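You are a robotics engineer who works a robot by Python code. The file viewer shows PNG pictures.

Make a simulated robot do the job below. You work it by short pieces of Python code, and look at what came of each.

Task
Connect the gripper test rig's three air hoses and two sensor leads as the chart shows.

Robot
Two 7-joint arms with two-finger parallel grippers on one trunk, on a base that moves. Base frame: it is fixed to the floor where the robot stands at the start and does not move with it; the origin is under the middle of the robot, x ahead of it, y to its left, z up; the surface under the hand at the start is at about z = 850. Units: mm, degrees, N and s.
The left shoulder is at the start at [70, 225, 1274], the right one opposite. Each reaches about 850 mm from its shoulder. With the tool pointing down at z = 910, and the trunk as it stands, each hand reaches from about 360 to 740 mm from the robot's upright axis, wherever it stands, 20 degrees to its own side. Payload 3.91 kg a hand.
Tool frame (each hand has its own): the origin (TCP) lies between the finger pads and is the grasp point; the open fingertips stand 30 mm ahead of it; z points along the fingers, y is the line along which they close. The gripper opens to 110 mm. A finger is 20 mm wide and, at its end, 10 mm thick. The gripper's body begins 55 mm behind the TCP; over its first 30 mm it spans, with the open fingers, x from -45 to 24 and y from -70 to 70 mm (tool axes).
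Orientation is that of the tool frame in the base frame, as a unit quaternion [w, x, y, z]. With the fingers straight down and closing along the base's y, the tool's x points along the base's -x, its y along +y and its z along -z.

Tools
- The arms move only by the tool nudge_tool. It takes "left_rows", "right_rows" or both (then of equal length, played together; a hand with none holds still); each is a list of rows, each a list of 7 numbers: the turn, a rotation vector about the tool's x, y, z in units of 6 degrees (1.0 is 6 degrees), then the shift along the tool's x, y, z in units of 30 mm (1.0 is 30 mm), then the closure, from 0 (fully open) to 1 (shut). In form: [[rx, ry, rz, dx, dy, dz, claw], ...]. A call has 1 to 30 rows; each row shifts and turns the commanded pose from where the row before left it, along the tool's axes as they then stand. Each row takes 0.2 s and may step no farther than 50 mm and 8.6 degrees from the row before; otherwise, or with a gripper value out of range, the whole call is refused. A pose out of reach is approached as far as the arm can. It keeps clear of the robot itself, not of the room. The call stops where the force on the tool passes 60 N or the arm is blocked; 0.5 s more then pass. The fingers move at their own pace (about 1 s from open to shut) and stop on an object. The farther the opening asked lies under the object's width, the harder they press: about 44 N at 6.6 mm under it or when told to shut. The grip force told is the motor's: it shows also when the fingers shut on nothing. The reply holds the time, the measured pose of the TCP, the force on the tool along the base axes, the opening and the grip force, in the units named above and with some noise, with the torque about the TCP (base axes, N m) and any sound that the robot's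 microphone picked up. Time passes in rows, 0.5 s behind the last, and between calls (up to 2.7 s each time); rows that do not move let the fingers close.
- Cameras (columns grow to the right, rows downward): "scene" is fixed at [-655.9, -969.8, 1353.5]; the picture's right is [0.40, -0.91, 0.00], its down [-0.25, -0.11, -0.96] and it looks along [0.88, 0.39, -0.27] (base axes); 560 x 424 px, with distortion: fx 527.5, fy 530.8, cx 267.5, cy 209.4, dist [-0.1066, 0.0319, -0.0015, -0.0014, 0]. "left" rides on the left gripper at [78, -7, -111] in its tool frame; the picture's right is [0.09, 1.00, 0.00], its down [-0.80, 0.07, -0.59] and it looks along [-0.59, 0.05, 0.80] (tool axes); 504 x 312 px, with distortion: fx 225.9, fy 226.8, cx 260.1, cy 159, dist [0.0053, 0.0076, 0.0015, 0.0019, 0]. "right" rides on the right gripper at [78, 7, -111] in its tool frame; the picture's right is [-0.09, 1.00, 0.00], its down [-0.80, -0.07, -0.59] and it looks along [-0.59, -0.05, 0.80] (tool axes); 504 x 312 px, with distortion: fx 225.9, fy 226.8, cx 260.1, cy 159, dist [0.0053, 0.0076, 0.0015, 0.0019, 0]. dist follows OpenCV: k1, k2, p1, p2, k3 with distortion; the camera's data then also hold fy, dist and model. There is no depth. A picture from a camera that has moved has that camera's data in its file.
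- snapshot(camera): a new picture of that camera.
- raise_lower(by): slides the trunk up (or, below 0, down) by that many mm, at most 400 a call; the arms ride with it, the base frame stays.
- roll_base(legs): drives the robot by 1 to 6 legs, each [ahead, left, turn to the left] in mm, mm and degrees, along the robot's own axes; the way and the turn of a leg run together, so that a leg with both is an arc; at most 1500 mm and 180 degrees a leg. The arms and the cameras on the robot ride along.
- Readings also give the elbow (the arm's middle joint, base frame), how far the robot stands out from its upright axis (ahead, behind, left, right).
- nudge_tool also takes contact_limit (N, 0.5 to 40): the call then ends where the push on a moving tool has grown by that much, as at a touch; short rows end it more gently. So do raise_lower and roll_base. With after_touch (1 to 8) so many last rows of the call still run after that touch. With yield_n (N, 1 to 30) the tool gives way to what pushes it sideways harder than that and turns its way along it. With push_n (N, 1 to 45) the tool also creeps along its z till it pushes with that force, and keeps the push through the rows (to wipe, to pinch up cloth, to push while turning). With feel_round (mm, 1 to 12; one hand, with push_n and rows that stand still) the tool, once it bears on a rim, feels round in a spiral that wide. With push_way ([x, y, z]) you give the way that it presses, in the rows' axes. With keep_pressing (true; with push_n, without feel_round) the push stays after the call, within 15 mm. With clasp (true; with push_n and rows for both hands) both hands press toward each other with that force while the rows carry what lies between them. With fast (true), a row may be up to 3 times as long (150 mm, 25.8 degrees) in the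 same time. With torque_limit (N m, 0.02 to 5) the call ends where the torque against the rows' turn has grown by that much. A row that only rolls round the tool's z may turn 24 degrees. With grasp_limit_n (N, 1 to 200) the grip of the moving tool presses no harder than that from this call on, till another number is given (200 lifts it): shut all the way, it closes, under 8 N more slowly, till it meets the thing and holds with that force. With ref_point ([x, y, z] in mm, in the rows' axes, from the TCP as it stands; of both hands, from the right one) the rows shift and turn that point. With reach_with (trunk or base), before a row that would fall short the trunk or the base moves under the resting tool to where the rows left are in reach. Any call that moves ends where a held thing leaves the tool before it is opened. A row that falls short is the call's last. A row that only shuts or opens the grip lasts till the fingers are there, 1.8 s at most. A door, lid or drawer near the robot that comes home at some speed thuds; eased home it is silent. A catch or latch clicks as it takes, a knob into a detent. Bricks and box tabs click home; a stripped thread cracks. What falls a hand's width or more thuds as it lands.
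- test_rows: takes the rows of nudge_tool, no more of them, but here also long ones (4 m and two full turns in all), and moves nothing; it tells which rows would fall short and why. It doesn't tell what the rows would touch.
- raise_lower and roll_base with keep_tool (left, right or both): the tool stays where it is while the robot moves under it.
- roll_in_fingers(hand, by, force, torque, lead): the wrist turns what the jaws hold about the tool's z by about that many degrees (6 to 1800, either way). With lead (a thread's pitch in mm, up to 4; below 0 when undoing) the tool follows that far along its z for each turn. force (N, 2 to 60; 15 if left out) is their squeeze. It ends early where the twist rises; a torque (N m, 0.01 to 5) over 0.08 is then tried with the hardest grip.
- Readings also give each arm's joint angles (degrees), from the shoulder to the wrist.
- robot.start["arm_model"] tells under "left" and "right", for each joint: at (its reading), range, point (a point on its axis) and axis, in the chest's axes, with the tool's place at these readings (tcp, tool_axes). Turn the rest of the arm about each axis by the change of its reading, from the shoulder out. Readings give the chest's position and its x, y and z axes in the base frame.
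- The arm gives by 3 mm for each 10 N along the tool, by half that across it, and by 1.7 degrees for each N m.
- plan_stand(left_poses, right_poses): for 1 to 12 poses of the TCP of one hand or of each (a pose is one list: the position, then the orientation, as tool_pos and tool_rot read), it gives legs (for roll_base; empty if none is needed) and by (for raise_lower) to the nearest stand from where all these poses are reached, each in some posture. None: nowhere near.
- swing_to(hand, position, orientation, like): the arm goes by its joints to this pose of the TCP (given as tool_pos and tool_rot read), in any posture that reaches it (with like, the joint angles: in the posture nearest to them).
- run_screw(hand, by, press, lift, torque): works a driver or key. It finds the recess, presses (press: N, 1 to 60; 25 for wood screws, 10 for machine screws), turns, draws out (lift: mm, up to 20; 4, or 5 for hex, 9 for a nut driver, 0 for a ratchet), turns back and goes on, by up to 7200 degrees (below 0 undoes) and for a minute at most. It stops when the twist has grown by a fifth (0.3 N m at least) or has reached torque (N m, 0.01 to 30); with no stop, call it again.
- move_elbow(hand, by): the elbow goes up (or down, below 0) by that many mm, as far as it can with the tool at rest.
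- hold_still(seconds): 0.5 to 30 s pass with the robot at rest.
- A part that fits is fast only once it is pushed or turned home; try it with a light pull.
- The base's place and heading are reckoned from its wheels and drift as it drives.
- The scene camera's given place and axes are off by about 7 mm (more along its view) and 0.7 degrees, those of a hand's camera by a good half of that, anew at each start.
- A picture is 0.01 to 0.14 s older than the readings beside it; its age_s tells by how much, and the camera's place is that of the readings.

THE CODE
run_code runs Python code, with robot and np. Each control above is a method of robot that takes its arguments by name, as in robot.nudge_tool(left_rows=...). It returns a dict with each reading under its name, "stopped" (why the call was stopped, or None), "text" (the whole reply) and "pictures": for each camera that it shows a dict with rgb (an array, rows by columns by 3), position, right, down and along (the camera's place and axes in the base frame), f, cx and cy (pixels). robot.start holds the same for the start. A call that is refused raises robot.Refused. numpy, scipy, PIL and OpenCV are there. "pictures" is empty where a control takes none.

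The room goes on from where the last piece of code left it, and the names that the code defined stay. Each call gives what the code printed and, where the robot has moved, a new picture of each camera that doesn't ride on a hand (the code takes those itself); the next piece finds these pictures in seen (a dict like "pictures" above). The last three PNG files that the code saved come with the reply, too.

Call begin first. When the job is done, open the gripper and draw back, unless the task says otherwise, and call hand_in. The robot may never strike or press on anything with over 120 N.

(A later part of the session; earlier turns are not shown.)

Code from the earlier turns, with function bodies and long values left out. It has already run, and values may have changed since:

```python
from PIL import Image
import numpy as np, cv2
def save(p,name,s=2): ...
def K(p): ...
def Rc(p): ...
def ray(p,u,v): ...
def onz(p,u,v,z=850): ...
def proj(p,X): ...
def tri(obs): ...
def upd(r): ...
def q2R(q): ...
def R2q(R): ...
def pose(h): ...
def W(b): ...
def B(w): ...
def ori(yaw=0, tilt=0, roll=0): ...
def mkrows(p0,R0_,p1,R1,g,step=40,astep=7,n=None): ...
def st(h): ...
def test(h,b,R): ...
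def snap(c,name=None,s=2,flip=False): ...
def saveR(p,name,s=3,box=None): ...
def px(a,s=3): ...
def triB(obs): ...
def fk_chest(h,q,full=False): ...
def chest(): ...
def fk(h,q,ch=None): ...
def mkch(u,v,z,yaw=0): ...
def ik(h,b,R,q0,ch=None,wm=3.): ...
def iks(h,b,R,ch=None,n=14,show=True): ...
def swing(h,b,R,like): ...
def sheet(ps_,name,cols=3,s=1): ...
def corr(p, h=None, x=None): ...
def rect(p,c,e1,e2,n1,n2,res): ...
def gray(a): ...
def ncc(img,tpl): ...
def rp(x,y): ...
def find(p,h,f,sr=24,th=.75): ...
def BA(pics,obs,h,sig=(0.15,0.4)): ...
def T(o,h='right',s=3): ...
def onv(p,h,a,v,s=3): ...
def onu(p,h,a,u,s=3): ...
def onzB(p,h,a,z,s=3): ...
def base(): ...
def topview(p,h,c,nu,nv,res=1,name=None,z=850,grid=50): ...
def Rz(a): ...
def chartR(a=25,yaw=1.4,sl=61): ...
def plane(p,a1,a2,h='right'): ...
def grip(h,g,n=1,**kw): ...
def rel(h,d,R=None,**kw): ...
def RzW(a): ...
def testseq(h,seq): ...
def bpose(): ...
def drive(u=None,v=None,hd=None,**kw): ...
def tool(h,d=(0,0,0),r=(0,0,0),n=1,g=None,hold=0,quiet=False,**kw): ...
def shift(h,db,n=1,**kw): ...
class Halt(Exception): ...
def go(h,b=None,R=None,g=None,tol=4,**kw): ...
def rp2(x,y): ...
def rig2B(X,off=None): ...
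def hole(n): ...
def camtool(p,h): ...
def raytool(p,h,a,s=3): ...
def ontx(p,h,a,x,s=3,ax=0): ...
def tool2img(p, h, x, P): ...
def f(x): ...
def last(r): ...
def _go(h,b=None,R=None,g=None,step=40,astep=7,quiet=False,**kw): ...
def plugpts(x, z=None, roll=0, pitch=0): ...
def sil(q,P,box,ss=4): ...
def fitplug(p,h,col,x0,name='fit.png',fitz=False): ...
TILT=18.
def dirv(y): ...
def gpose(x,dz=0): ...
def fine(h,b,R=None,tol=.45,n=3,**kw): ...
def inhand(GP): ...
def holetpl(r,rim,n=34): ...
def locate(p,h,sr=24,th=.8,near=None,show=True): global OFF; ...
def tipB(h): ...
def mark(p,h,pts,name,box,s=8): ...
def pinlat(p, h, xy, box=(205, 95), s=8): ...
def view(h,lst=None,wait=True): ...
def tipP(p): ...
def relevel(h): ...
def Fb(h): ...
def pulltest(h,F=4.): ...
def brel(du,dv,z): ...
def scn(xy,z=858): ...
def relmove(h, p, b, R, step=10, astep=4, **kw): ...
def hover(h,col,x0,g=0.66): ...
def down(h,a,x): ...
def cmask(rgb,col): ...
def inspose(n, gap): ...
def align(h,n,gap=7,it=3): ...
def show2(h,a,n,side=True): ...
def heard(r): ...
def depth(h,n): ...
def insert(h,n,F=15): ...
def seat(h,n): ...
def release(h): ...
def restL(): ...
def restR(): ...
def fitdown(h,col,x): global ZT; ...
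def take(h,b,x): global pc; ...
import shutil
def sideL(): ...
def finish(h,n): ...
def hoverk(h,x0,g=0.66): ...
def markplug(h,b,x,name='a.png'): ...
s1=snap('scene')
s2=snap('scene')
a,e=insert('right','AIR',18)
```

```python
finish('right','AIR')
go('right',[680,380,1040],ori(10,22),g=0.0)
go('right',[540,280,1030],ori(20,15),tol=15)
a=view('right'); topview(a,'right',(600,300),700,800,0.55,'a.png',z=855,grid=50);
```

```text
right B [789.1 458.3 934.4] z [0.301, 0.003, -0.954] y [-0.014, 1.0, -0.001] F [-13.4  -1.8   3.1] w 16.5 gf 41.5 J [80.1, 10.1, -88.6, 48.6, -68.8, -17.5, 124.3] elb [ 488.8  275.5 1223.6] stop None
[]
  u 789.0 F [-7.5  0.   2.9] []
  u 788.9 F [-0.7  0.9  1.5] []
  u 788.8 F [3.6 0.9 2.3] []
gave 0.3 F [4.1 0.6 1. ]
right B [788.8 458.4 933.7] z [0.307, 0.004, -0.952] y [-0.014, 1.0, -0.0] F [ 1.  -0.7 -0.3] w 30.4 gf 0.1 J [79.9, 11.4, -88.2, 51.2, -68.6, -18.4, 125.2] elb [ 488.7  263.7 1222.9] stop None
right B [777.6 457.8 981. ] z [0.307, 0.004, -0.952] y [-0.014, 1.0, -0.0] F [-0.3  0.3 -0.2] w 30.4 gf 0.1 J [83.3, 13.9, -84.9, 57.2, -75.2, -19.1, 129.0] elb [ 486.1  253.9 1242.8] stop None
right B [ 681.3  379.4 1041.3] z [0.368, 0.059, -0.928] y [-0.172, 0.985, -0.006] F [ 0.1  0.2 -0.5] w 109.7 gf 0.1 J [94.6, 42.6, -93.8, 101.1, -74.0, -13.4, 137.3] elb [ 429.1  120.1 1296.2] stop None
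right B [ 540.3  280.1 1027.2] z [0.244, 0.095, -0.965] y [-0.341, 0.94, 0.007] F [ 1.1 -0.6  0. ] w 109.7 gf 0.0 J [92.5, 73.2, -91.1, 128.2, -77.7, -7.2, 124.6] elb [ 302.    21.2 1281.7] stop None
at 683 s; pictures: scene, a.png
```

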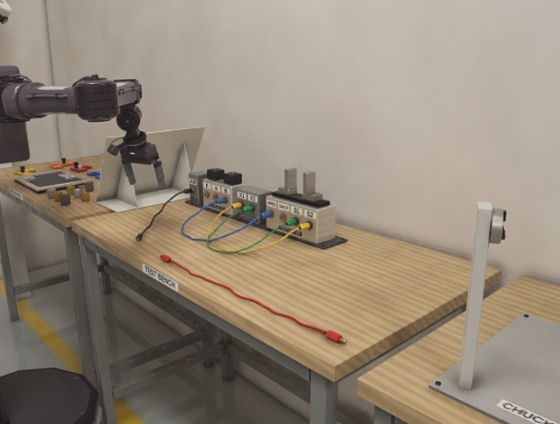

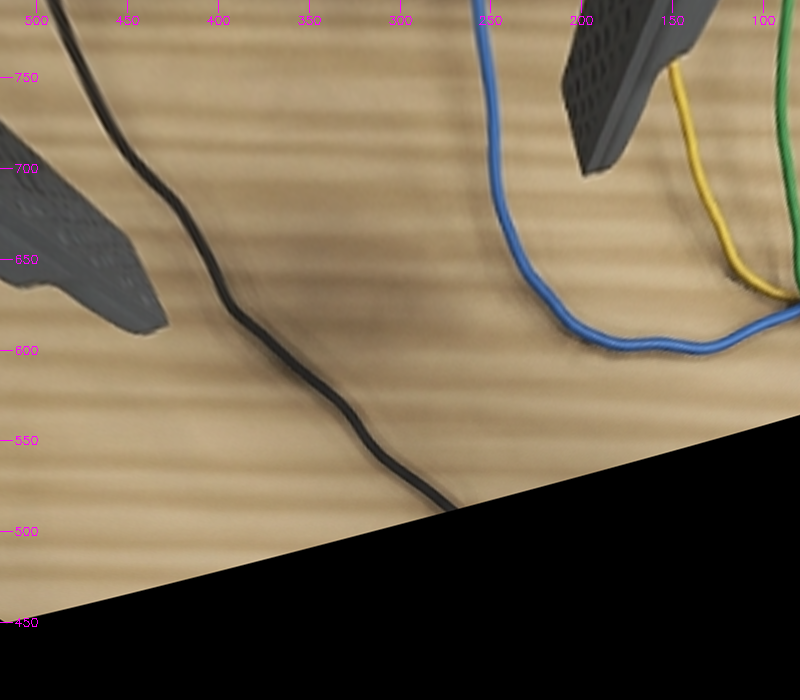

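```python
restR()
drive(130,60)
def frontL():
    for b_,R in [(brel(340,420,1090),ori(0,35)),(brel(430,230,1070),ori(-35,32))]: go('left',b_,R,g=0.66,tol=12)
frontL()
go('left',[540,260,1020],ori(-90,22))
drive(130,170); st('left')
testseq('left',[([520,280,985],ori(-125,TILT)),gpose([490,245,-130]),([520,250,960],ori(-125,TILT)),([620,260,965],ori(-70,TILT)),([700,330,955],ori(-25,TILT)),([795,369,934],ori(0,TILT))])
```

```text
right B [ 602.8  264.6 1051. ] z [0.466, 0.333, -0.819] y [-0.576, 0.818, 0.004] F [-0.4  0.4  0.5] w 109.7 gf 0.0 J [87.9, 84.3, -89.7, 122.9, -53.6, -2.7, 92.4] elb [ 243.2   10.7 1276.8] stop None
base [129.8  44.5] hd 0.4 chest z 1278.5 None
left B [ 468.8  467.6 1088.6] z [0.573, 0.004, -0.819] y [-0.007, 1.0, -0.001] F [-0.1  0.   0. ] w 37.1 gf 0.1 J [100.8, 125.7, -89.4, 140.7, -66.9, -5.7, 103.8] elb [  41.8  525.9 1249.2] stop None
left B [ 556.2  277.4 1070.2] z [0.436, -0.302, -0.848] y [0.571, 0.821, 0.001] F [ 0.  -0.1 -0.2] w 37.1 gf 0.1 J [94.5, 84.0, -89.2, 135.1, -62.5, -5.0, 105.4] elb [ 248.5  569.  1277.5] stop None
left B [ 542.   259.1 1019.3] z [-0.01, -0.377, -0.926] y [1.0, -0.006, -0.008] F [-0.4  0.5 -0.1] w 37.1 gf 0.1 J [93.5, 69.3, -95.6, 118.1, -70.7, 14.6, 50.2] elb [ 321.2  549.6 1283.6] stop None
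base [125.7 175.6] hd 0.2 chest z 1276.3 None
left B [ 540.1  388.5 1019.6] z [-0.005, -0.376, -0.927] y [1.0, -0.006, -0.003] F [-0.8  0.6  0.4] w 37.1 gf 0.0 J [93.5, 69.7, -95.6, 118.6, -70.6, 14.3, 50.4] elb [ 320.6  674.7 1283.8] stop None
16 every row is in reach
at 696 s; pictures: scene
```

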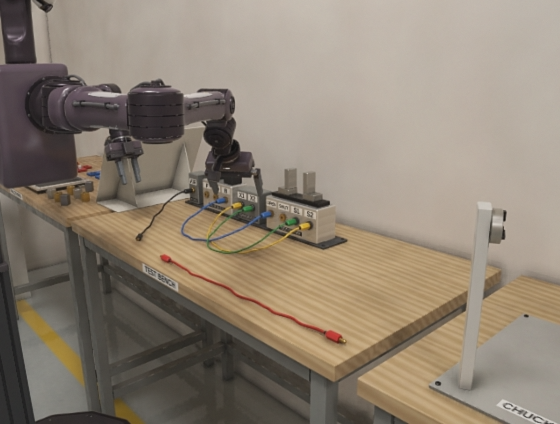

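```python
go('left',[520,275,975],ori(-125,TILT))
a=view('left'); saveR(a,'b.png',2); x=fitplug(a,'left','k',[490,238,-130],None)
a,x=hoverk('left',x)
down('left',a,x)
b=view('left'); markplug('left',b,x)
```

```text
left B [520.6 272.5 976.5] z [-0.18, -0.247, -0.952] y [0.82, -0.572, -0.006] F [-0.   0.1  0.5] w 37.1 gf 0.0 J [90.3, 42.9, -99.5, 112.2, -71.4, 11.4, 34.6] elb [ 428.9  592.2 1277.7] stop None
plug k [ 490.4  246.7 -127. ] miss 1.438
left B [494.2 255.8 942.6] z [-0.185, -0.243, -0.952] y [0.8, -0.601, -0.002] F [-0.2  0.4  0. ] w 37.1 gf 0.1 J [86.1, 40.3, -101.2, 113.7, -68.3, 6.3, 35.3] elb [ 438.6  579.4 1256.7] stop None
plug k [ 490.5  245.2 -123.4] miss 1.192
left B [494.1 249.1 881.9] z [-0.174, -0.261, -0.95] y [0.836, -0.549, -0.002] F [ 0.3 -0.6  0.1] w 37.1 gf 0.1 J [78.7, 38.2, -104.9, 108.0, -61.2, 0.0, 33.6] elb [ 443.   573.4 1230.3] stop stopped in row 8 (left hand): the force on the tool changed by as much as was asked; the commanded pose now lies on the row's line, as far along as the tool got
fwd 7.388745418807757
at 706 s; pictures: scene, b.png, fit.png, a.png
```

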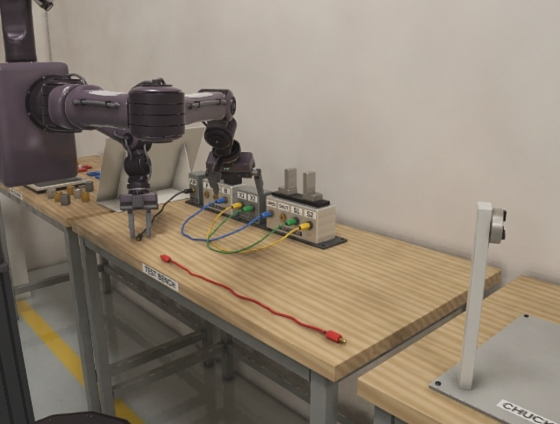

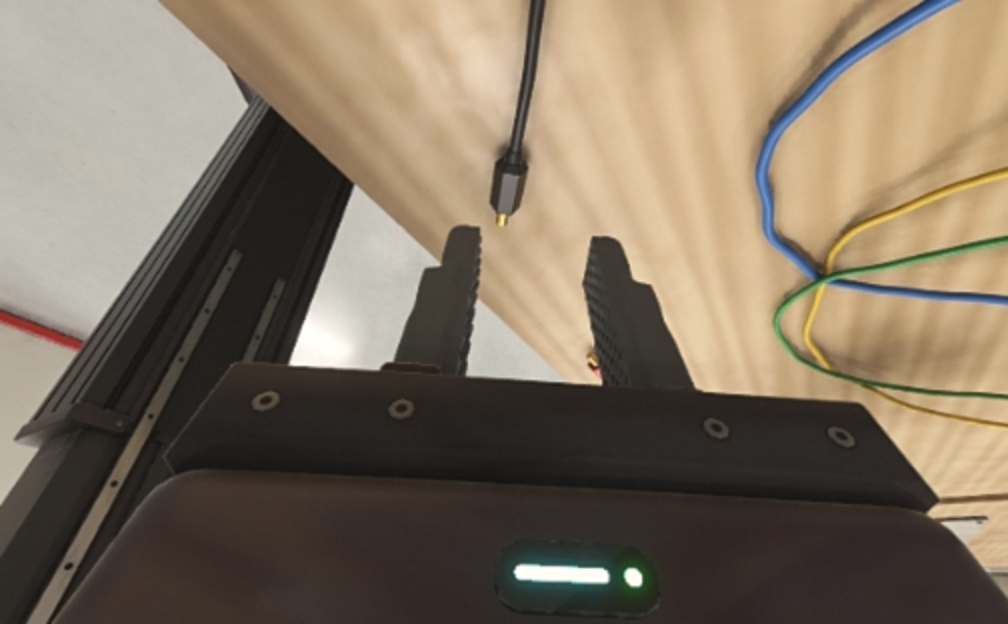

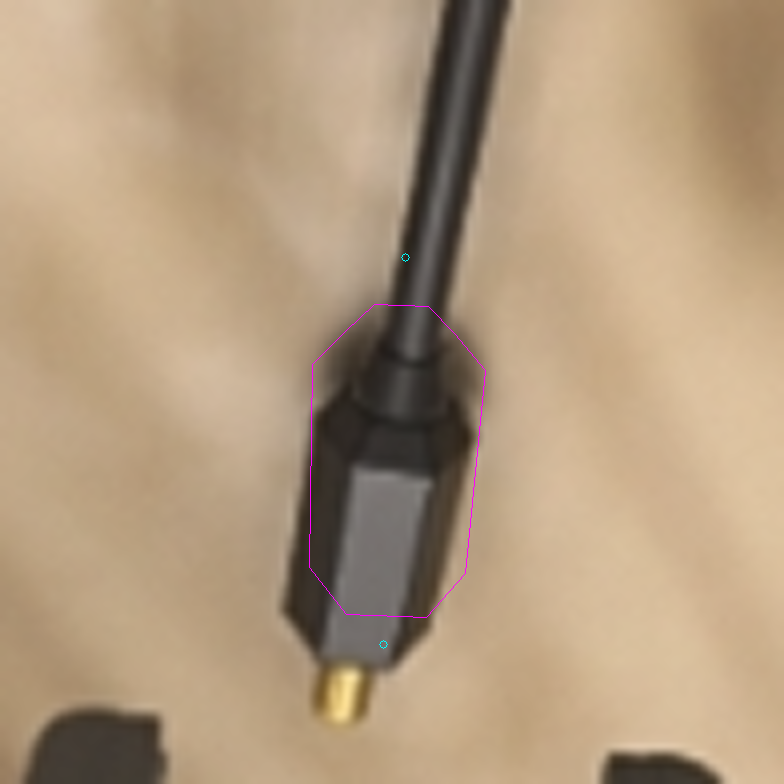

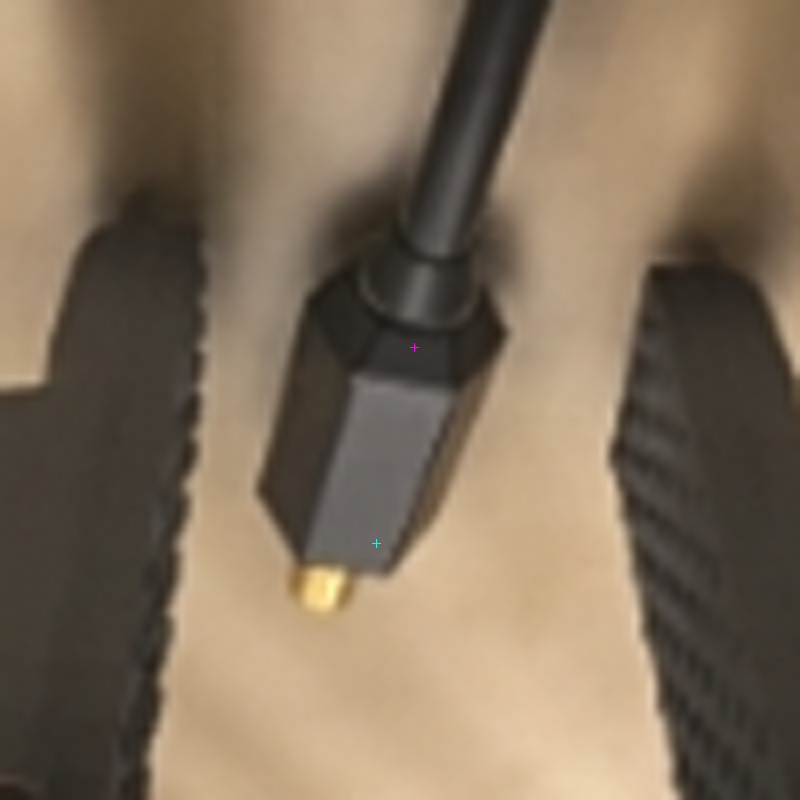

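```python
def manual(h,b,front,rear):
    box=np.array((205,85) if h=='right' else (215,85)); z=B(b['tp'])[2]-32.2+15.6
    f,r_=[B(onz(corr(b,h),*(np.array(p)/8-.5+box),z)) for p in(front,rear)]
    y=np.degrees(np.arctan2(f[1]-r_[1],f[0]-r_[0])); c=f-15*dirv(y); print('len',np.linalg.norm(f-r_))
    return np.array([c[0],c[1],y])
x=manual('left',b,(345,570),(403,382)); print(x)
shift('left',[0,0,4],quiet=True); a=view('left')
down('left',a,x)
b=view('left'); markplug('left',b,x)
```

```text
len 26.887621734702456
[ 485.3  240.4 -129.3]
left B [489.9 246.7 881.4] z [-0.196, -0.238, -0.951] y [0.771, -0.636, -0.0] F [-0.2  1.   1.7] w 37.0 gf 0.4 J [79.2, 36.1, -105.4, 107.1, -62.5, 0.9, 28.9] elb [ 442.8  563.5 1229. ] stop stopped in row 9 (left hand): the force on the tool changed by as much as was asked; the commanded pose now lies on the row's line, as far along as the tool got
fwd 7.557777302397728
at 711 s; pictures: scene, a.png
```

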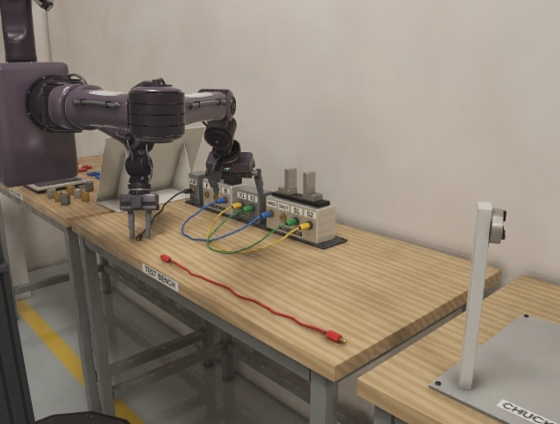

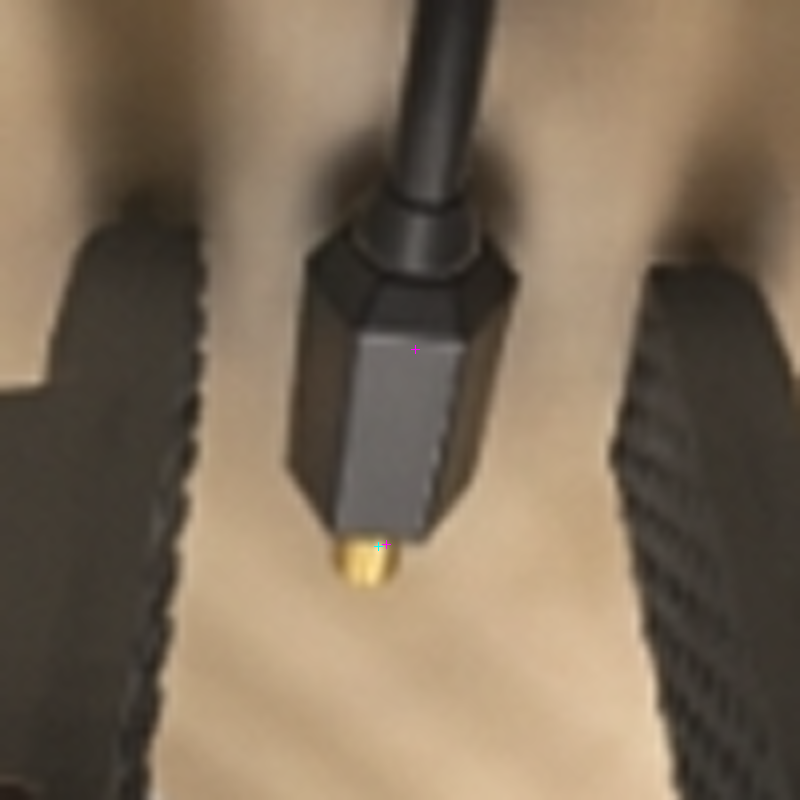

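```python
take('left',b,x)
for b_,y in [([525,258,950],-115),([590,260,965],-80),([660,295,965],-45),([715,345,955],-15),([738,367,945],0.5)]:
    go('left',b_,ori(y,TILT),step=15,astep=4)
a=view('left'); locate(a,'left',sr=40); saveR(a,'a.png')
```

```text
left B [490.7 244.7 881.7] z [-0.195, -0.242, -0.95] y [0.773, -0.634, 0.003] F [-0.5  0.6  1.8] w 16.3 gf 41.1 J [79.2, 36.2, -105.3, 107.1, -62.5, 1.0, 28.8] elb [ 442.8  563.5 1229. ] stop None
pc [ 0.5  0.  25.7] pax [-0.95, 0.0, 0.311]
left B [489.8 244.7 922.7] z [-0.195, -0.242, -0.95] y [0.773, -0.634, 0.003] F [-0.6  0.2 -0.5] w 16.3 gf 41.5 J [83.6, 38.2, -101.5, 112.3, -67.4, 4.4, 33.1] elb [ 442.6  572.7 1243.6] stop None
left B [525.9 256.6 949.5] z [-0.133, -0.276, -0.952] y [0.903, -0.429, -0.002] F [-0.6 -1.1 -0.2] w 16.3 gf 40.9 J [85.1, 41.7, -97.6, 111.0, -68.8, 5.9, 43.2] elb [ 431.8  587.4 1251.7] stop None
left B [590.  262.7 965. ] z [0.056, -0.307, -0.95] y [0.984, 0.18, -0.001] F [ 0.5  0.4 -0.7] w 16.3 gf 41.8 J [83.8, 43.0, -93.1, 106.8, -66.5, -1.2, 72.5] elb [ 426.7  593.4 1247. ] stop None
left B [658.8 293.2 965.8] z [0.22, -0.215, -0.952] y [0.709, 0.705, 0.005] F [0.4 0.2 0.4] w 16.3 gf 41.9 J [83.1, 41.6, -91.1, 98.5, -67.0, -9.6, 98.8] elb [ 435.6  586.  1245. ] stop None
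left B [713.5 345.6 953.5] z [0.299, -0.088, -0.95] y [0.257, 0.966, -0.008] F [ 0.4 -0.4  0.9] w 16.3 gf 41.5 J [81.3, 39.9, -90.0, 87.2, -67.7, -15.3, 118.8] elb [ 438.4  578.8 1235.9] stop None
left B [738.9 367.8 943.9] z [0.307, 0.009, -0.952] y [-0.005, 1.0, 0.008] F [ 1.6 -0.4 -0.7] w 16.3 gf 41.3 J [80.5, 36.2, -89.2, 79.1, -70.1, -18.8, 129.4] elb [ 450.2  564.  1232.9] stop None
rig [815.41, 19.81, 908.67, 0.79] ['lBLOCK', 'lSENS', 'hA', 'hP'] rms 0.04
at 726 s; pictures: scene, b.png, a.png
```

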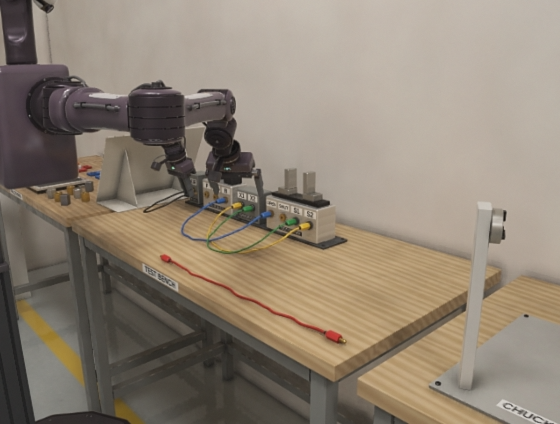

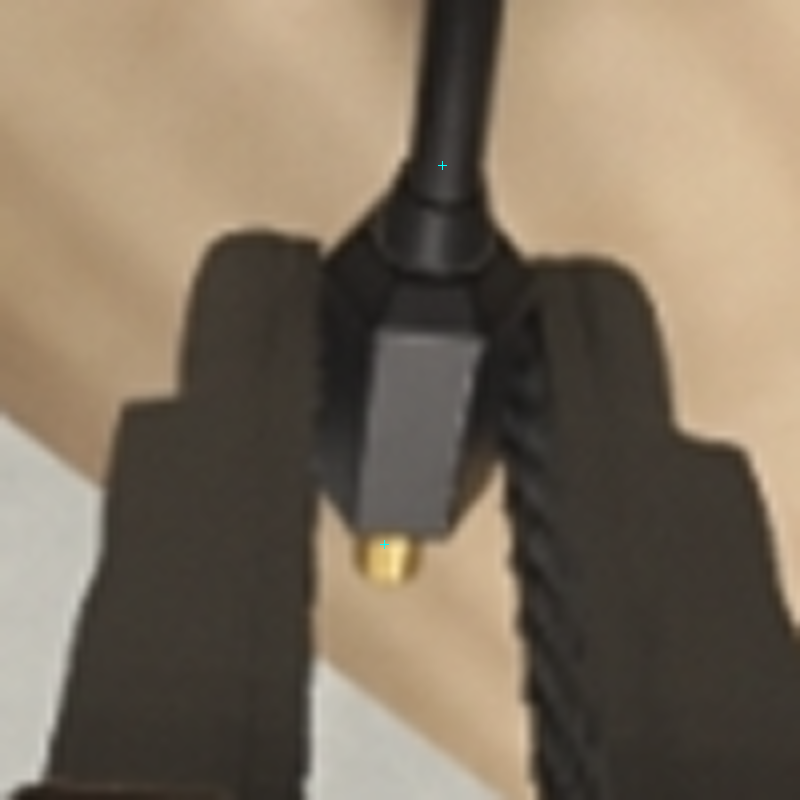

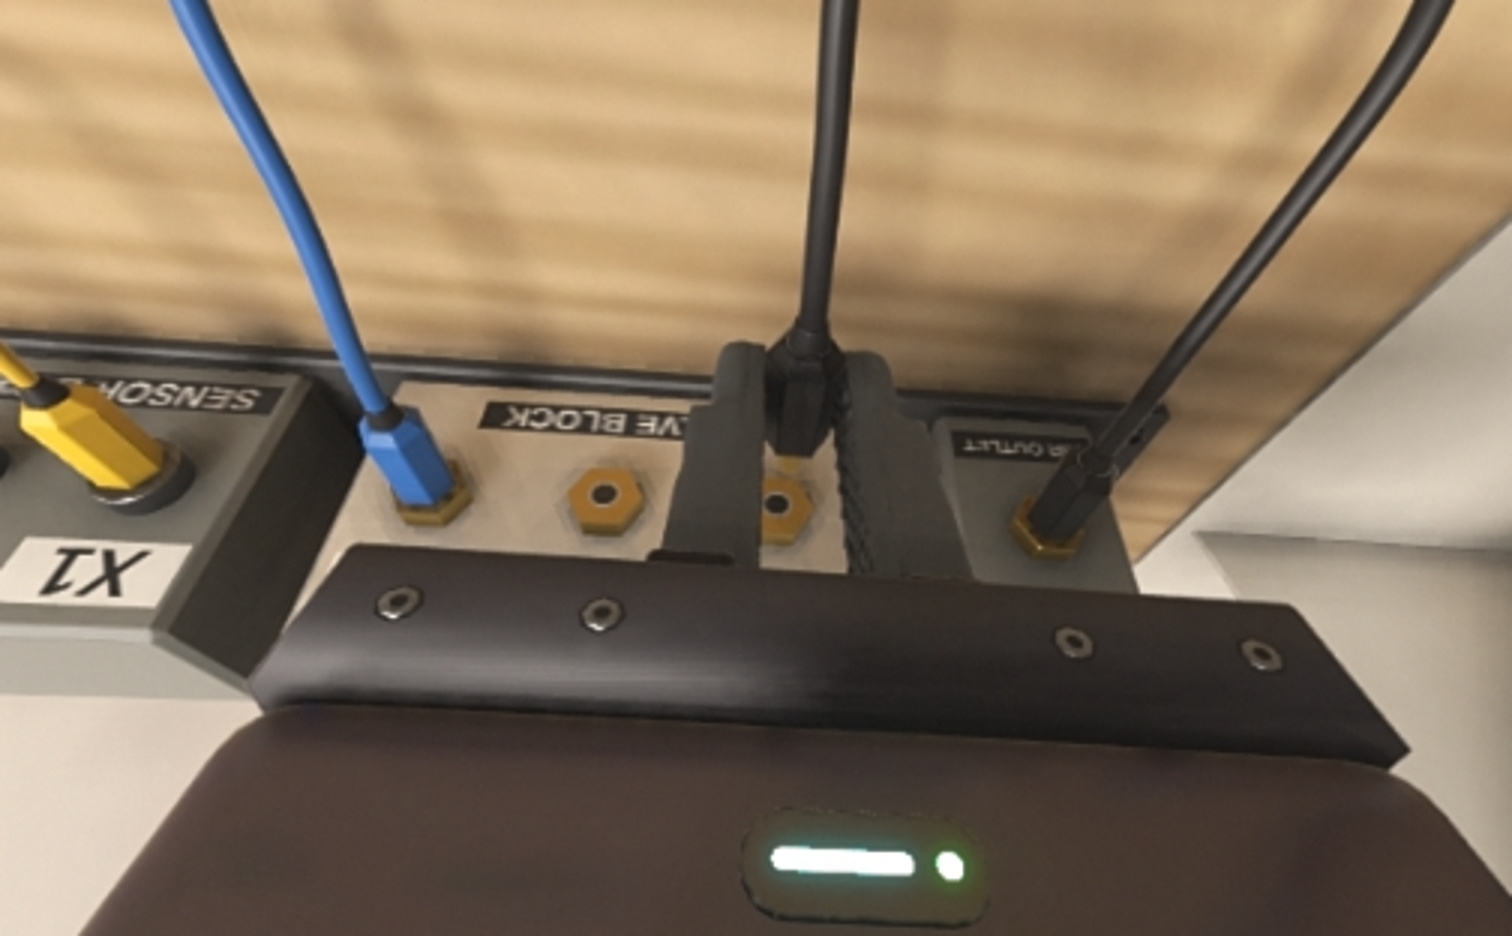

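```python
go('left',*inspose('P',26),step=8)
a=align('left','P',20,3)
a=align('left','P',11,2); show2('left',a,'P',False); shutil.copy('a.png','b.png')
shift('left',[0,-0.1,0.2],hold=1,quiet=True)
a,e=insert('left','P',18); show2('left',a,'P',False)
```

```text
left B [752.4 365.7 935. ] z [0.307, 0.006, -0.952] y [-0.024, 1.0, -0.002] F [ 0.4  0.2 -0.4] w 16.3 gf 41.1 J [79.6, 34.1, -89.3, 74.6, -68.3, -18.2, 127.9] elb [ 453.4  553.5 1229.1] stop None
rig [817.05, 19.82, 910.55, 0.77] ['lBLOCK', 'lOUT', 'lSENS', 'hA', 'hP'] rms 0.14
  err [-6.4 -0.2  0.3] 0.6
  err [-0.2 -0.2  0.5] 0.6
  err [-0.2 -0.3 -0.1] 0.6
rig [817.64, 19.64, 910.21, 0.79] ['lBLOCK', 'lOUT', 'lSENS', 'hA', 'hP'] rms 0.08
  err [-9.2 -0.4 -0.1] 0.6
  err [-0.2 -0.4  0.1] 0.7
left B [780.  366.3 935. ] z [0.302, 0.002, -0.953] y [-0.023, 1.0, -0.005] F [-3.3 -1.2 -1. ] w 16.3 gf 41.4 J [80.2, 29.4, -89.4, 64.9, -67.5, -15.9, 123.3] elb [ 468.   531.4 1233.4] stop None
[]
['the left tool went since the first touch: [8.4, -3.8, -0.4]', 'heard: snap']
left B [789.5 366.  935.2] z [0.308, 0.009, -0.951] y [-0.018, 1.0, 0.003] F [-3.   0.1  1. ] w 16.3 gf 42.1 J [80.2, 27.8, -89.4, 61.9, -66.9, -15.9, 121.5] elb [ 466.5  523.3 1229.4] stop stopped in row 5 (left hand): it sank and bears again, or is held from two sides; the commanded pose is now the measured one
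depth [10.3 -0.4 -0.3] F [-1.7  1.5  1.3]
at 738 s; pictures: scene, b.png, a.png
```

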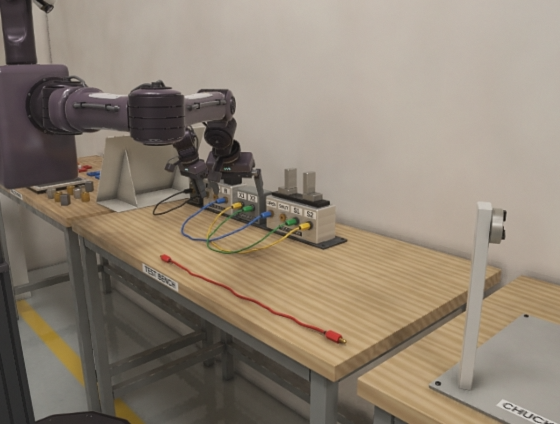

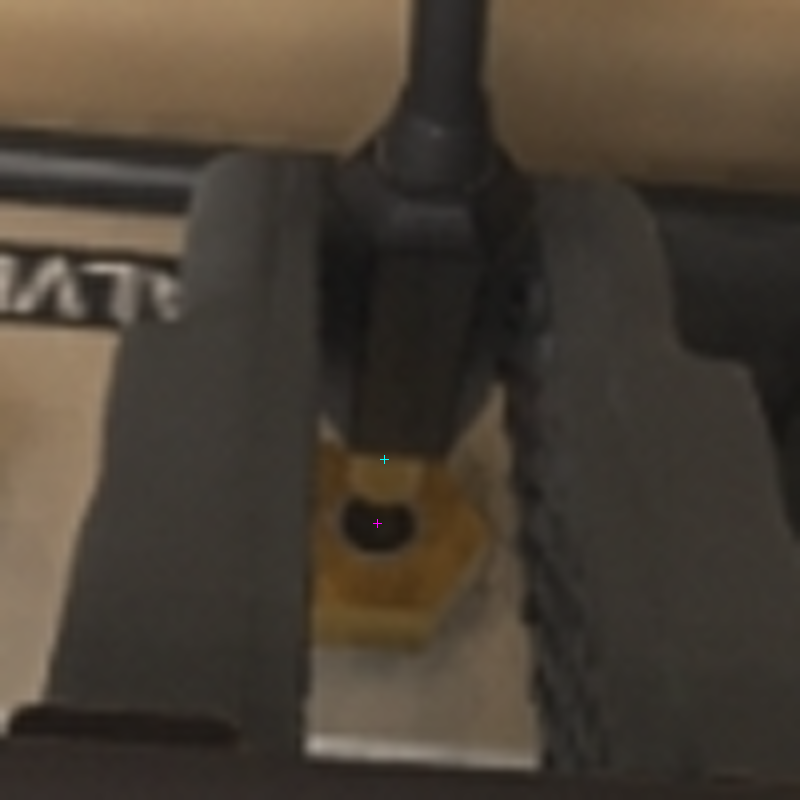

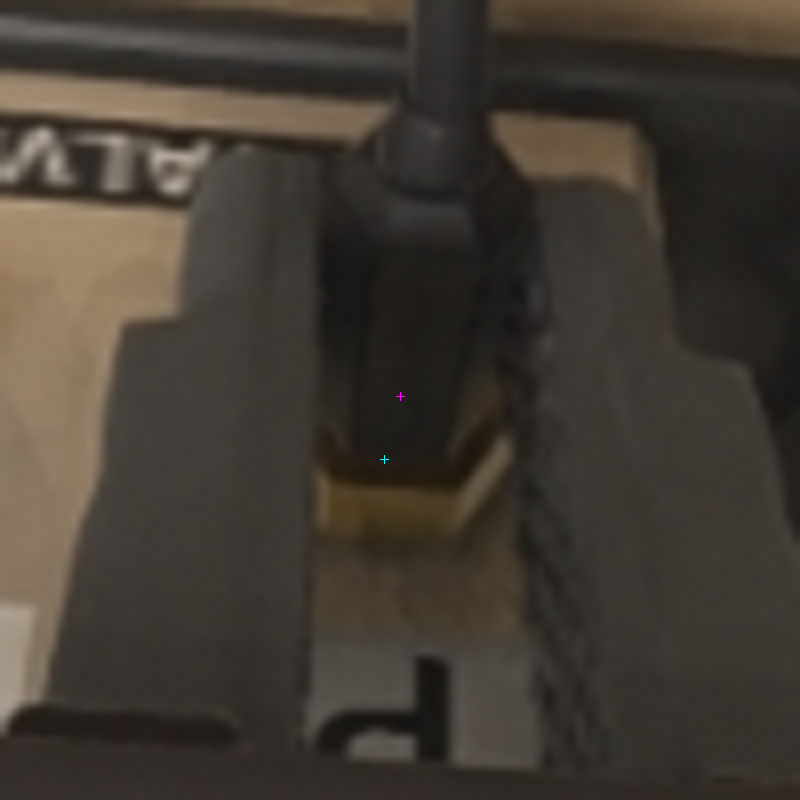

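```python
finish('left','P')
go('left',[660,340,1050],ori(-20,25))
drive(130,50)
sideL()
drive(130,130)
go('right',[480,-30,985],ori(90,TILT),g=0.66)
a=view('right'); saveR(a,'a.png',2); x=fitplug(a,'right','r',[452,28,90])
```

```text
left B [789.8 366.1 935.5] z [0.302, 0.007, -0.953] y [-0.016, 1.0, 0.003] F [-16.    0.5   4.9] w 16.3 gf 41.2 J [80.2, 26.8, -89.5, 59.8, -67.1, -15.0, 120.5] elb [ 471.1  522.8 1230.3] stop None
[]
  u 789.7 F [-9.7  0.3  2.7] []
  u 789.5 F [-0.7 -0.3  1.6] []
  u 789.4 F [ 3.9 -0.4  1. ] []
gave 0.4 F [ 4.2 -1.   1.7]
left B [789.6 365.9 934.8] z [0.312, 0.008, -0.95] y [-0.018, 1.0, 0.002] F [-0.1 -0.  -0.6] w 30.3 gf 0.1 J [80.0, 28.0, -89.1, 62.3, -66.8, -16.3, 121.5] elb [ 468.3  525.4 1229.3] stop None
left B [781.5 365.  982.2] z [0.312, 0.008, -0.95] y [-0.018, 1.0, 0.002] F [-1.1 -0.3 -0.2] w 30.3 gf 0.2 J [83.6, 30.4, -86.2, 67.4, -73.4, -16.4, 124.7] elb [ 465.7  537.8 1247. ] stop None
left B [ 659.4  342.3 1050.1] z [0.395, -0.139, -0.908] y [0.341, 0.94, 0.004] F [0.2 0.5 0. ] w 30.3 gf 0.1 J [88.0, 51.3, -84.1, 110.2, -74.6, -15.1, 125.9] elb [ 399.7  623.3 1274.4] stop None
base [134.3  51.9] hd 0.3 chest z 1277.4 None
left B [ 583.1  275.8 1089.3] z [0.496, -0.287, -0.819] y [0.499, 0.867, -0.001] F [0.8 0.6 0.1] w 22.3 gf 0.0 J [85.5, 81.6, -77.8, 133.6, -63.3, -8.1, 110.6] elb [ 261.   570.6 1273.1] stop None
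left B [ 470.6  472.5 1088.7] z [0.575, -0.006, -0.818] y [0.003, 1.0, -0.006] F [-0.4 -0.1  0.7] w 22.3 gf 0.0 J [87.2, 127.2, -81.1, 141.0, -58.6, -2.3, 104.8] elb [  37.3  524.9 1289.3] stop None
left B [ 419.   693.5 1080. ] z [0.464, 0.331, -0.822] y [-0.576, 0.817, 0.005] F [-1.   0.4  0.9] w 22.3 gf 0.0 J [85.2, 130.2, -83.7, 114.2, -58.0, -7.7, 107.8] elb [  25.   515.9 1294. ] stop None
base [128.6 129.7] hd 0.3 chest z 1277.1 None
right B [483.2 -30.4 984.8] z [0.001, 0.305, -0.952] y [-1.0, 0.001, -0.001] F [0.2 0.5 0.6] w 37.8 gf 0.0 J [83.9, 66.1, -92.2, 130.4, -69.6, 1.0, 63.6] elb [ 340.  -361.4 1260.9] stop None
plug r [452.   21.5  92. ] miss 0.104
at 765 s; pictures: scene, a.png, fit.png
```

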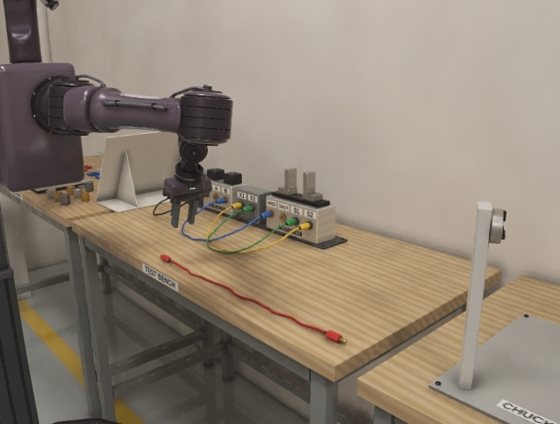

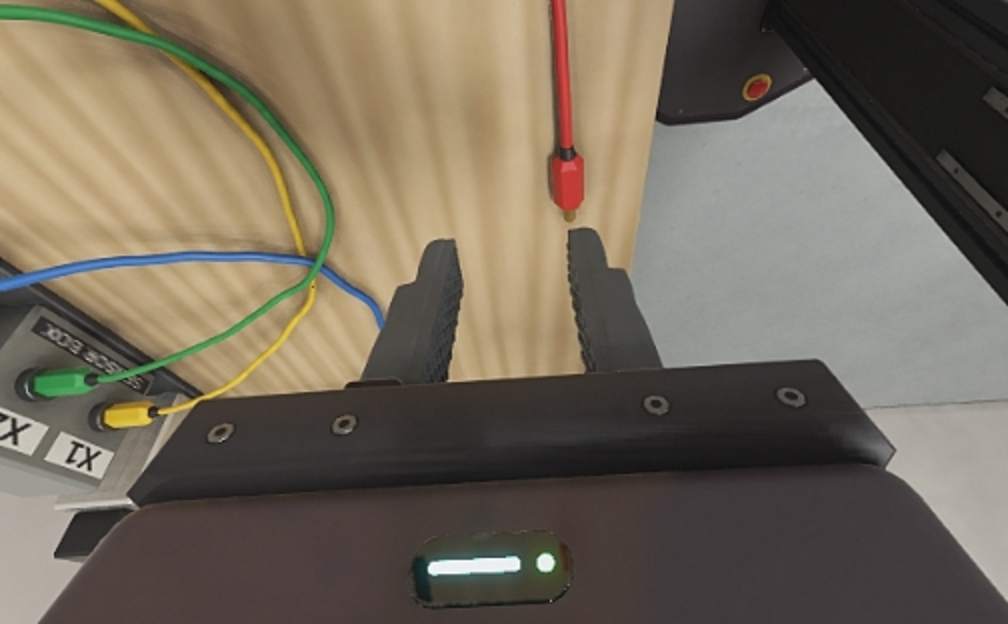

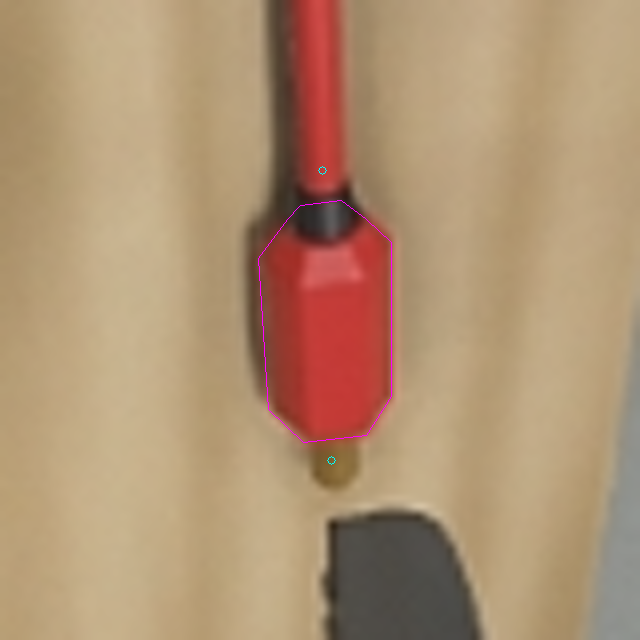

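```python
a,x=hover('right','r',x)
down('right',a,x)
b,x=fitdown('right','r',x); markplug('right',b,x)
```

```text
right B [450.4  13.3 915.4] z [-0.01, 0.311, -0.95] y [-0.999, -0.034, -0.001] F [-0.1  0.9  0.3] w 37.8 gf 0.0 J [73.5, 58.0, -97.6, 128.8, -61.0, -12.8, 62.6] elb [ 369.6 -338.2 1225.8] stop None
plug r [451.2  20.4  92.7] miss 0.13
plug r [451.7  22.3  93.3] miss 0.176
right B [453.1  12.7 882. ] z [-0.017, 0.308, -0.951] y [-0.998, -0.057, -0.001] F [-0.6 -0.1  0.3] w 37.7 gf 0.0 J [71.2, 56.1, -101.4, 124.1, -56.3, -14.5, 57.0] elb [ 374.6 -333.2 1214.7] stop stopped in row 8 (right hand): the force on the tool changed by as much as was asked; the commanded pose now lies on the row's line, as far along as the tool got
plug r [451.4  21.9  93. ] miss 0.188
fwd 7.129753837689912
fwd 7.129753837689912
at 771 s; pictures: scene, fit.png, a.png
```

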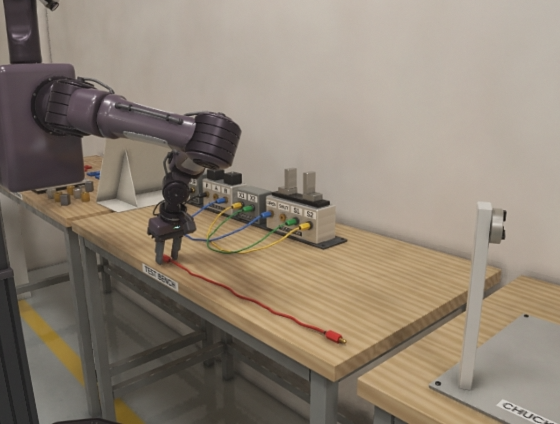

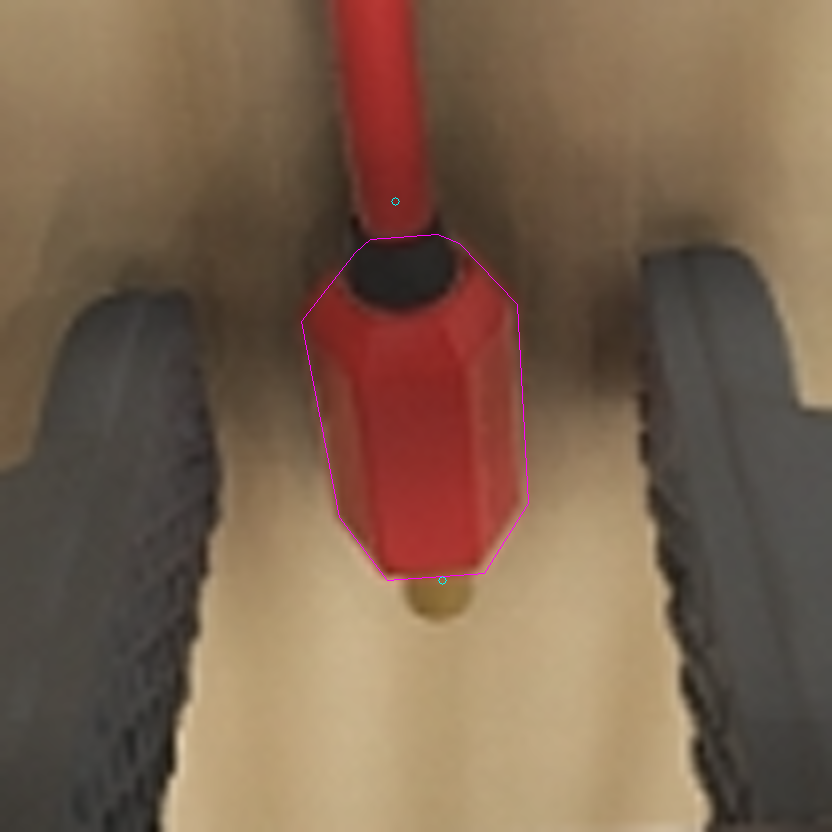

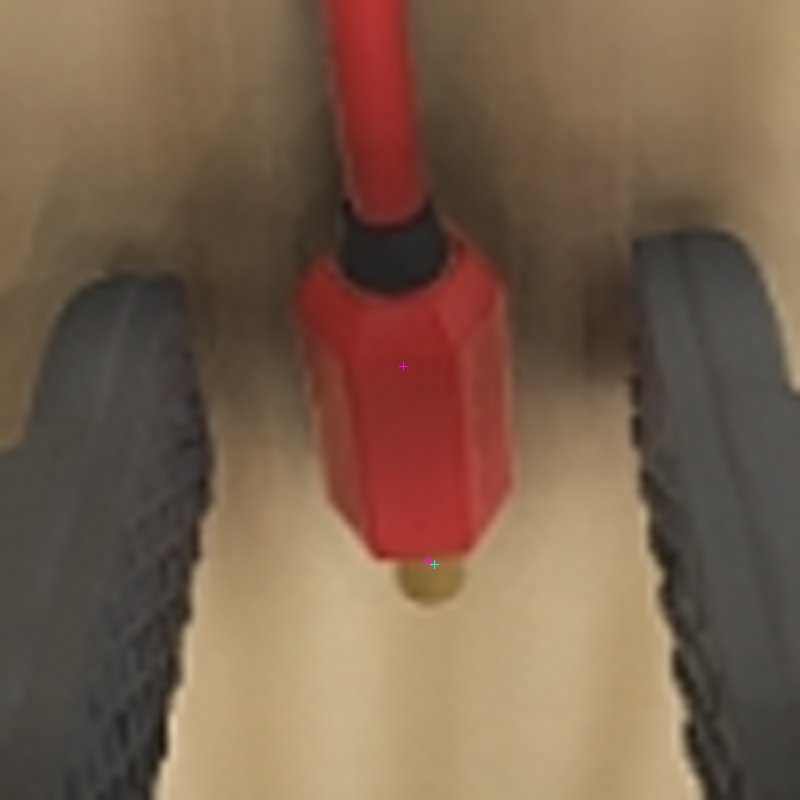

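```python
take('right',b,x)
go('right',[495,80,940],ori(88,TILT),step=15,astep=4)
drive(130,390); st('right')
for b_,y in [([560,335,965],65),([640,320,970],35),([700,314,960],12),([738,312,945],0.6)]:
    go('right',b_,ori(y,TILT),step=15,astep=4)
a=view('right'); locate(a,'right',sr=36); saveR(a,'a.png')
```

```text
right B [452.7  13.8 882.9] z [-0.025, 0.306, -0.952] y [-0.998, -0.059, 0.008] F [-0.5 -0.   1.7] w 16.4 gf 42.2 J [71.4, 55.7, -101.2, 124.0, -56.8, -14.2, 57.5] elb [ 377.2 -333.1 1215.7] stop None
pc [ 0.8  0.  25.6] pax [-0.952, 0.0, 0.307]
right B [452.5  13.7 921.6] z [-0.023, 0.307, -0.952] y [-0.998, -0.058, 0.005] F [ 0.2  0.2 -0.5] w 16.4 gf 42.0 J [75.4, 57.5, -97.6, 128.9, -62.4, -10.8, 62.9] elb [ 375.8 -341.1 1229.5] stop None
right B [494.7  80.6 941.4] z [0.009, 0.307, -0.952] y [-1.0, 0.027, -0.001] F [ 0.5 -0.6 -0.5] w 16.4 gf 41.8 J [79.4, 42.2, -95.0, 120.9, -65.5, -9.5, 76.6] elb [ 429.2 -281.3 1222.9] stop None
base [130.1 390.5] hd 0.3 chest z 1272.5 None
right B [493.5 342.6 941.1] z [0.01, 0.306, -0.952] y [-1.0, 0.026, -0.003] F [ 0.3 -0.2 -0.7] w 16.4 gf 41.3 J [79.4, 42.1, -95.0, 121.0, -65.6, -9.6, 76.7] elb [ 434.2  -17.8 1228.2] stop None
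right B [561.7 334.6 964.6] z [0.126, 0.28, -0.952] y [-0.907, 0.422, 0.005] F [0.7 0.4 0.2] w 16.4 gf 41.4 J [80.9, 40.8, -90.3, 113.9, -68.7, -10.7, 95.0] elb [ 438.8  -12.1 1234.2] stop None
right B [640.9 319.1 971.1] z [0.262, 0.177, -0.949] y [-0.574, 0.819, -0.006] F [ 0.3 -0.9 -1.4] w 16.4 gf 41.5 J [82.8, 35.8, -89.3, 102.2, -71.4, -16.1, 118.2] elb [ 455.4    6.8 1237.7] stop None
right B [698.8 314.  959.3] z [0.297, 0.064, -0.953] y [-0.203, 0.979, 0.002] F [ 0.4  0.4 -0.5] w 16.4 gf 41.3 J [82.2, 27.2, -89.5, 86.0, -73.6, -19.4, 134.2] elb [ 475.3   48.9 1237.5] stop None
right B [738.1 313.  945.6] z [0.305, 0.002, -0.952] y [-0.017, 1.0, -0.003] F [-0.6  1.1 -0.8] w 16.4 gf 42.0 J [81.1, 21.0, -89.7, 73.1, -72.9, -20.8, 138.2] elb [ 486.4   75.8 1226.9] stop None
rig [816.76, 23.82, 907.61, 0.96] ['lOUT', 'lSENS', 'hA'] rms 0.04
at 788 s; pictures: scene, b.png, a.png
```

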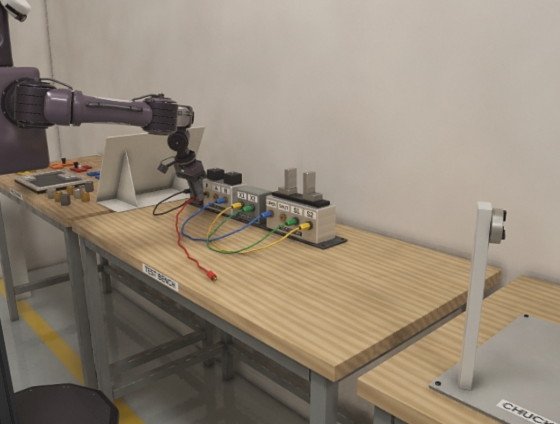

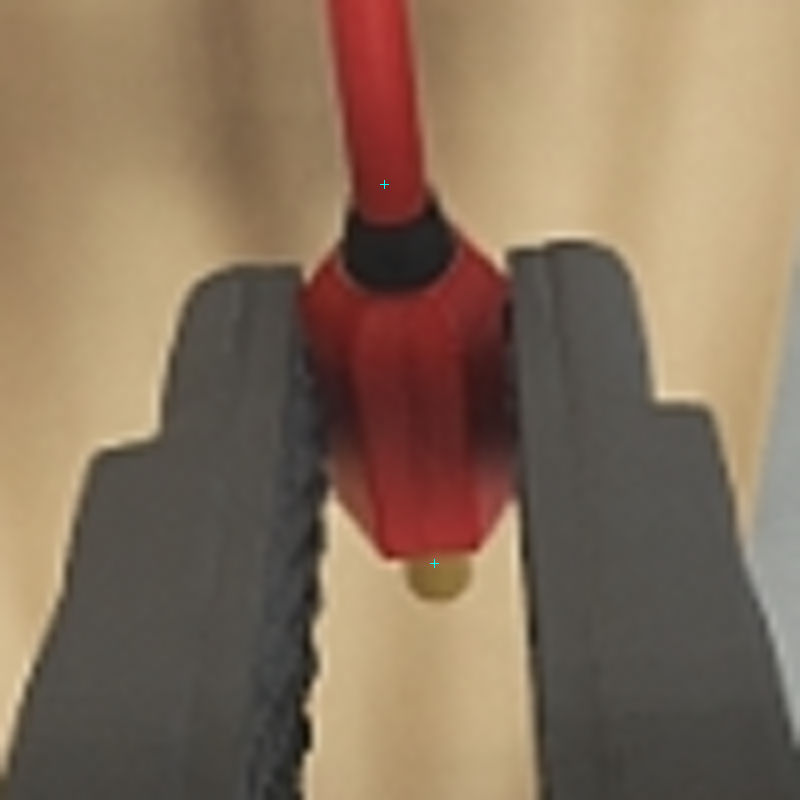

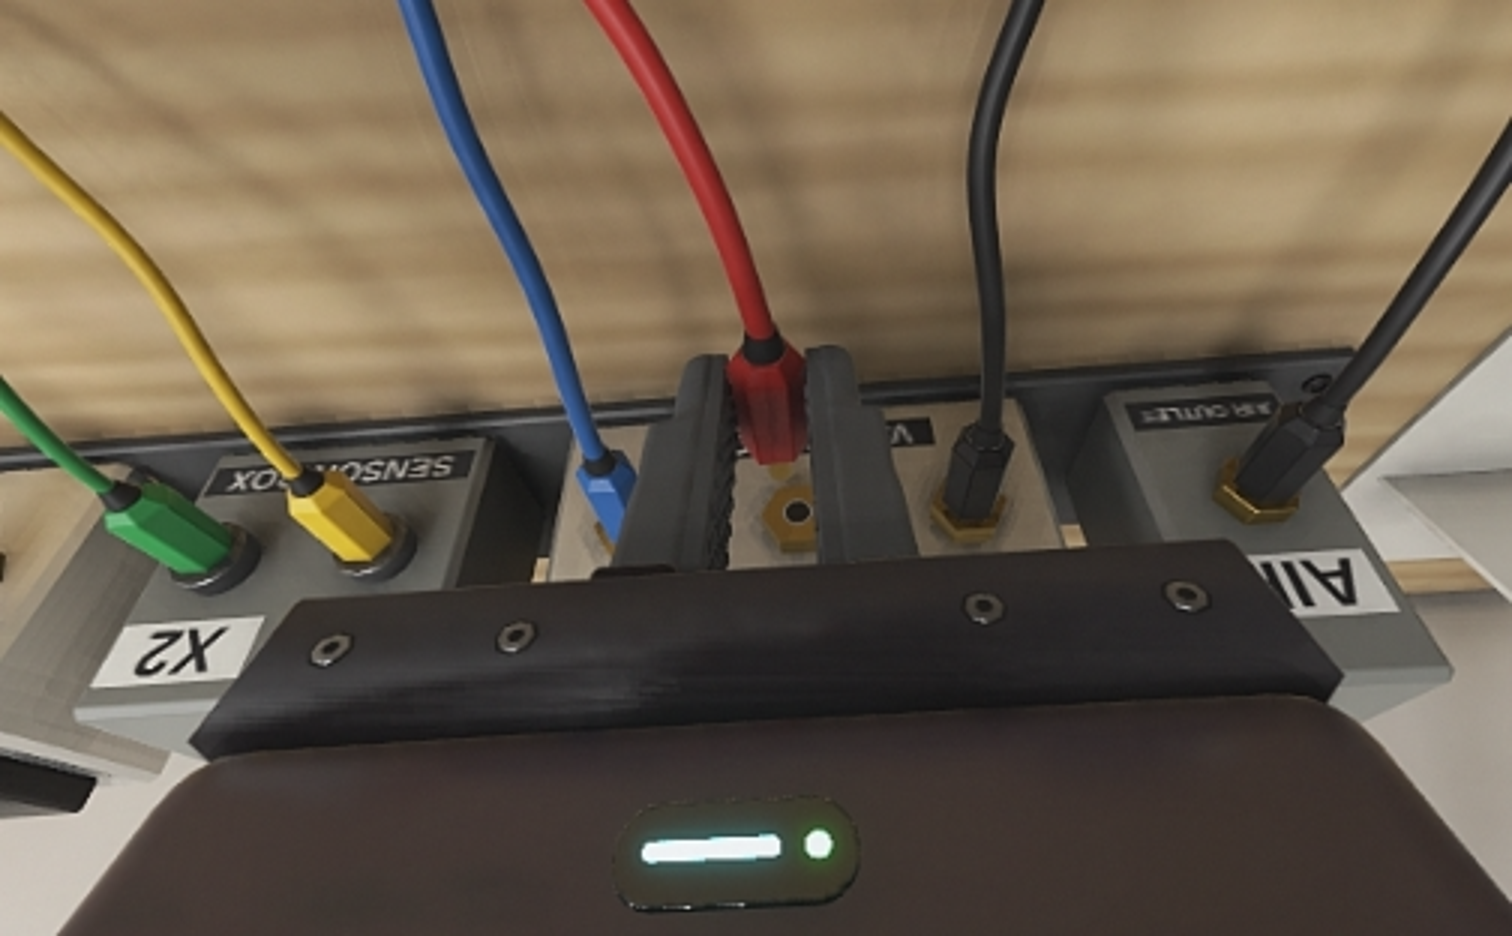

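```python
go('right',*inspose('A',26),step=8)
a=align('right','A',20,3)
a=align('right','A',11,2); show2('right',a,'A',False); saveR(a,'b.png',2)
```

```text
right B [751.7 314.9 932. ] z [0.311, 0.004, -0.951] y [-0.01, 1.0, 0.001] F [ 0.2 -0.1  0.5] w 16.4 gf 42.0 J [80.2, 18.8, -90.3, 68.1, -70.3, -20.6, 135.6] elb [ 486.3   87.  1222.7] stop None
rig [815.27, 24.55, 909.01, 0.84] ['lOUT', 'lSENS', 'hA'] rms 0.1
  err [-6.6 -0.3 -1.9] 0.5
  err [-0.3  0.9  0.6] 0.4
  err [ 0.6 -0.2 -0.4] 0.5
rig [816.28, 23.74, 909.16, 1.01] ['lAIR', 'lOUT', 'lSENS', 'hA'] rms 0.12
  err [-8.4 -0.3 -0.4] 0.5
  err [-0.2 -0.1 -0.3] 0.5
at 793 s; pictures: scene, a.png, b.png
```

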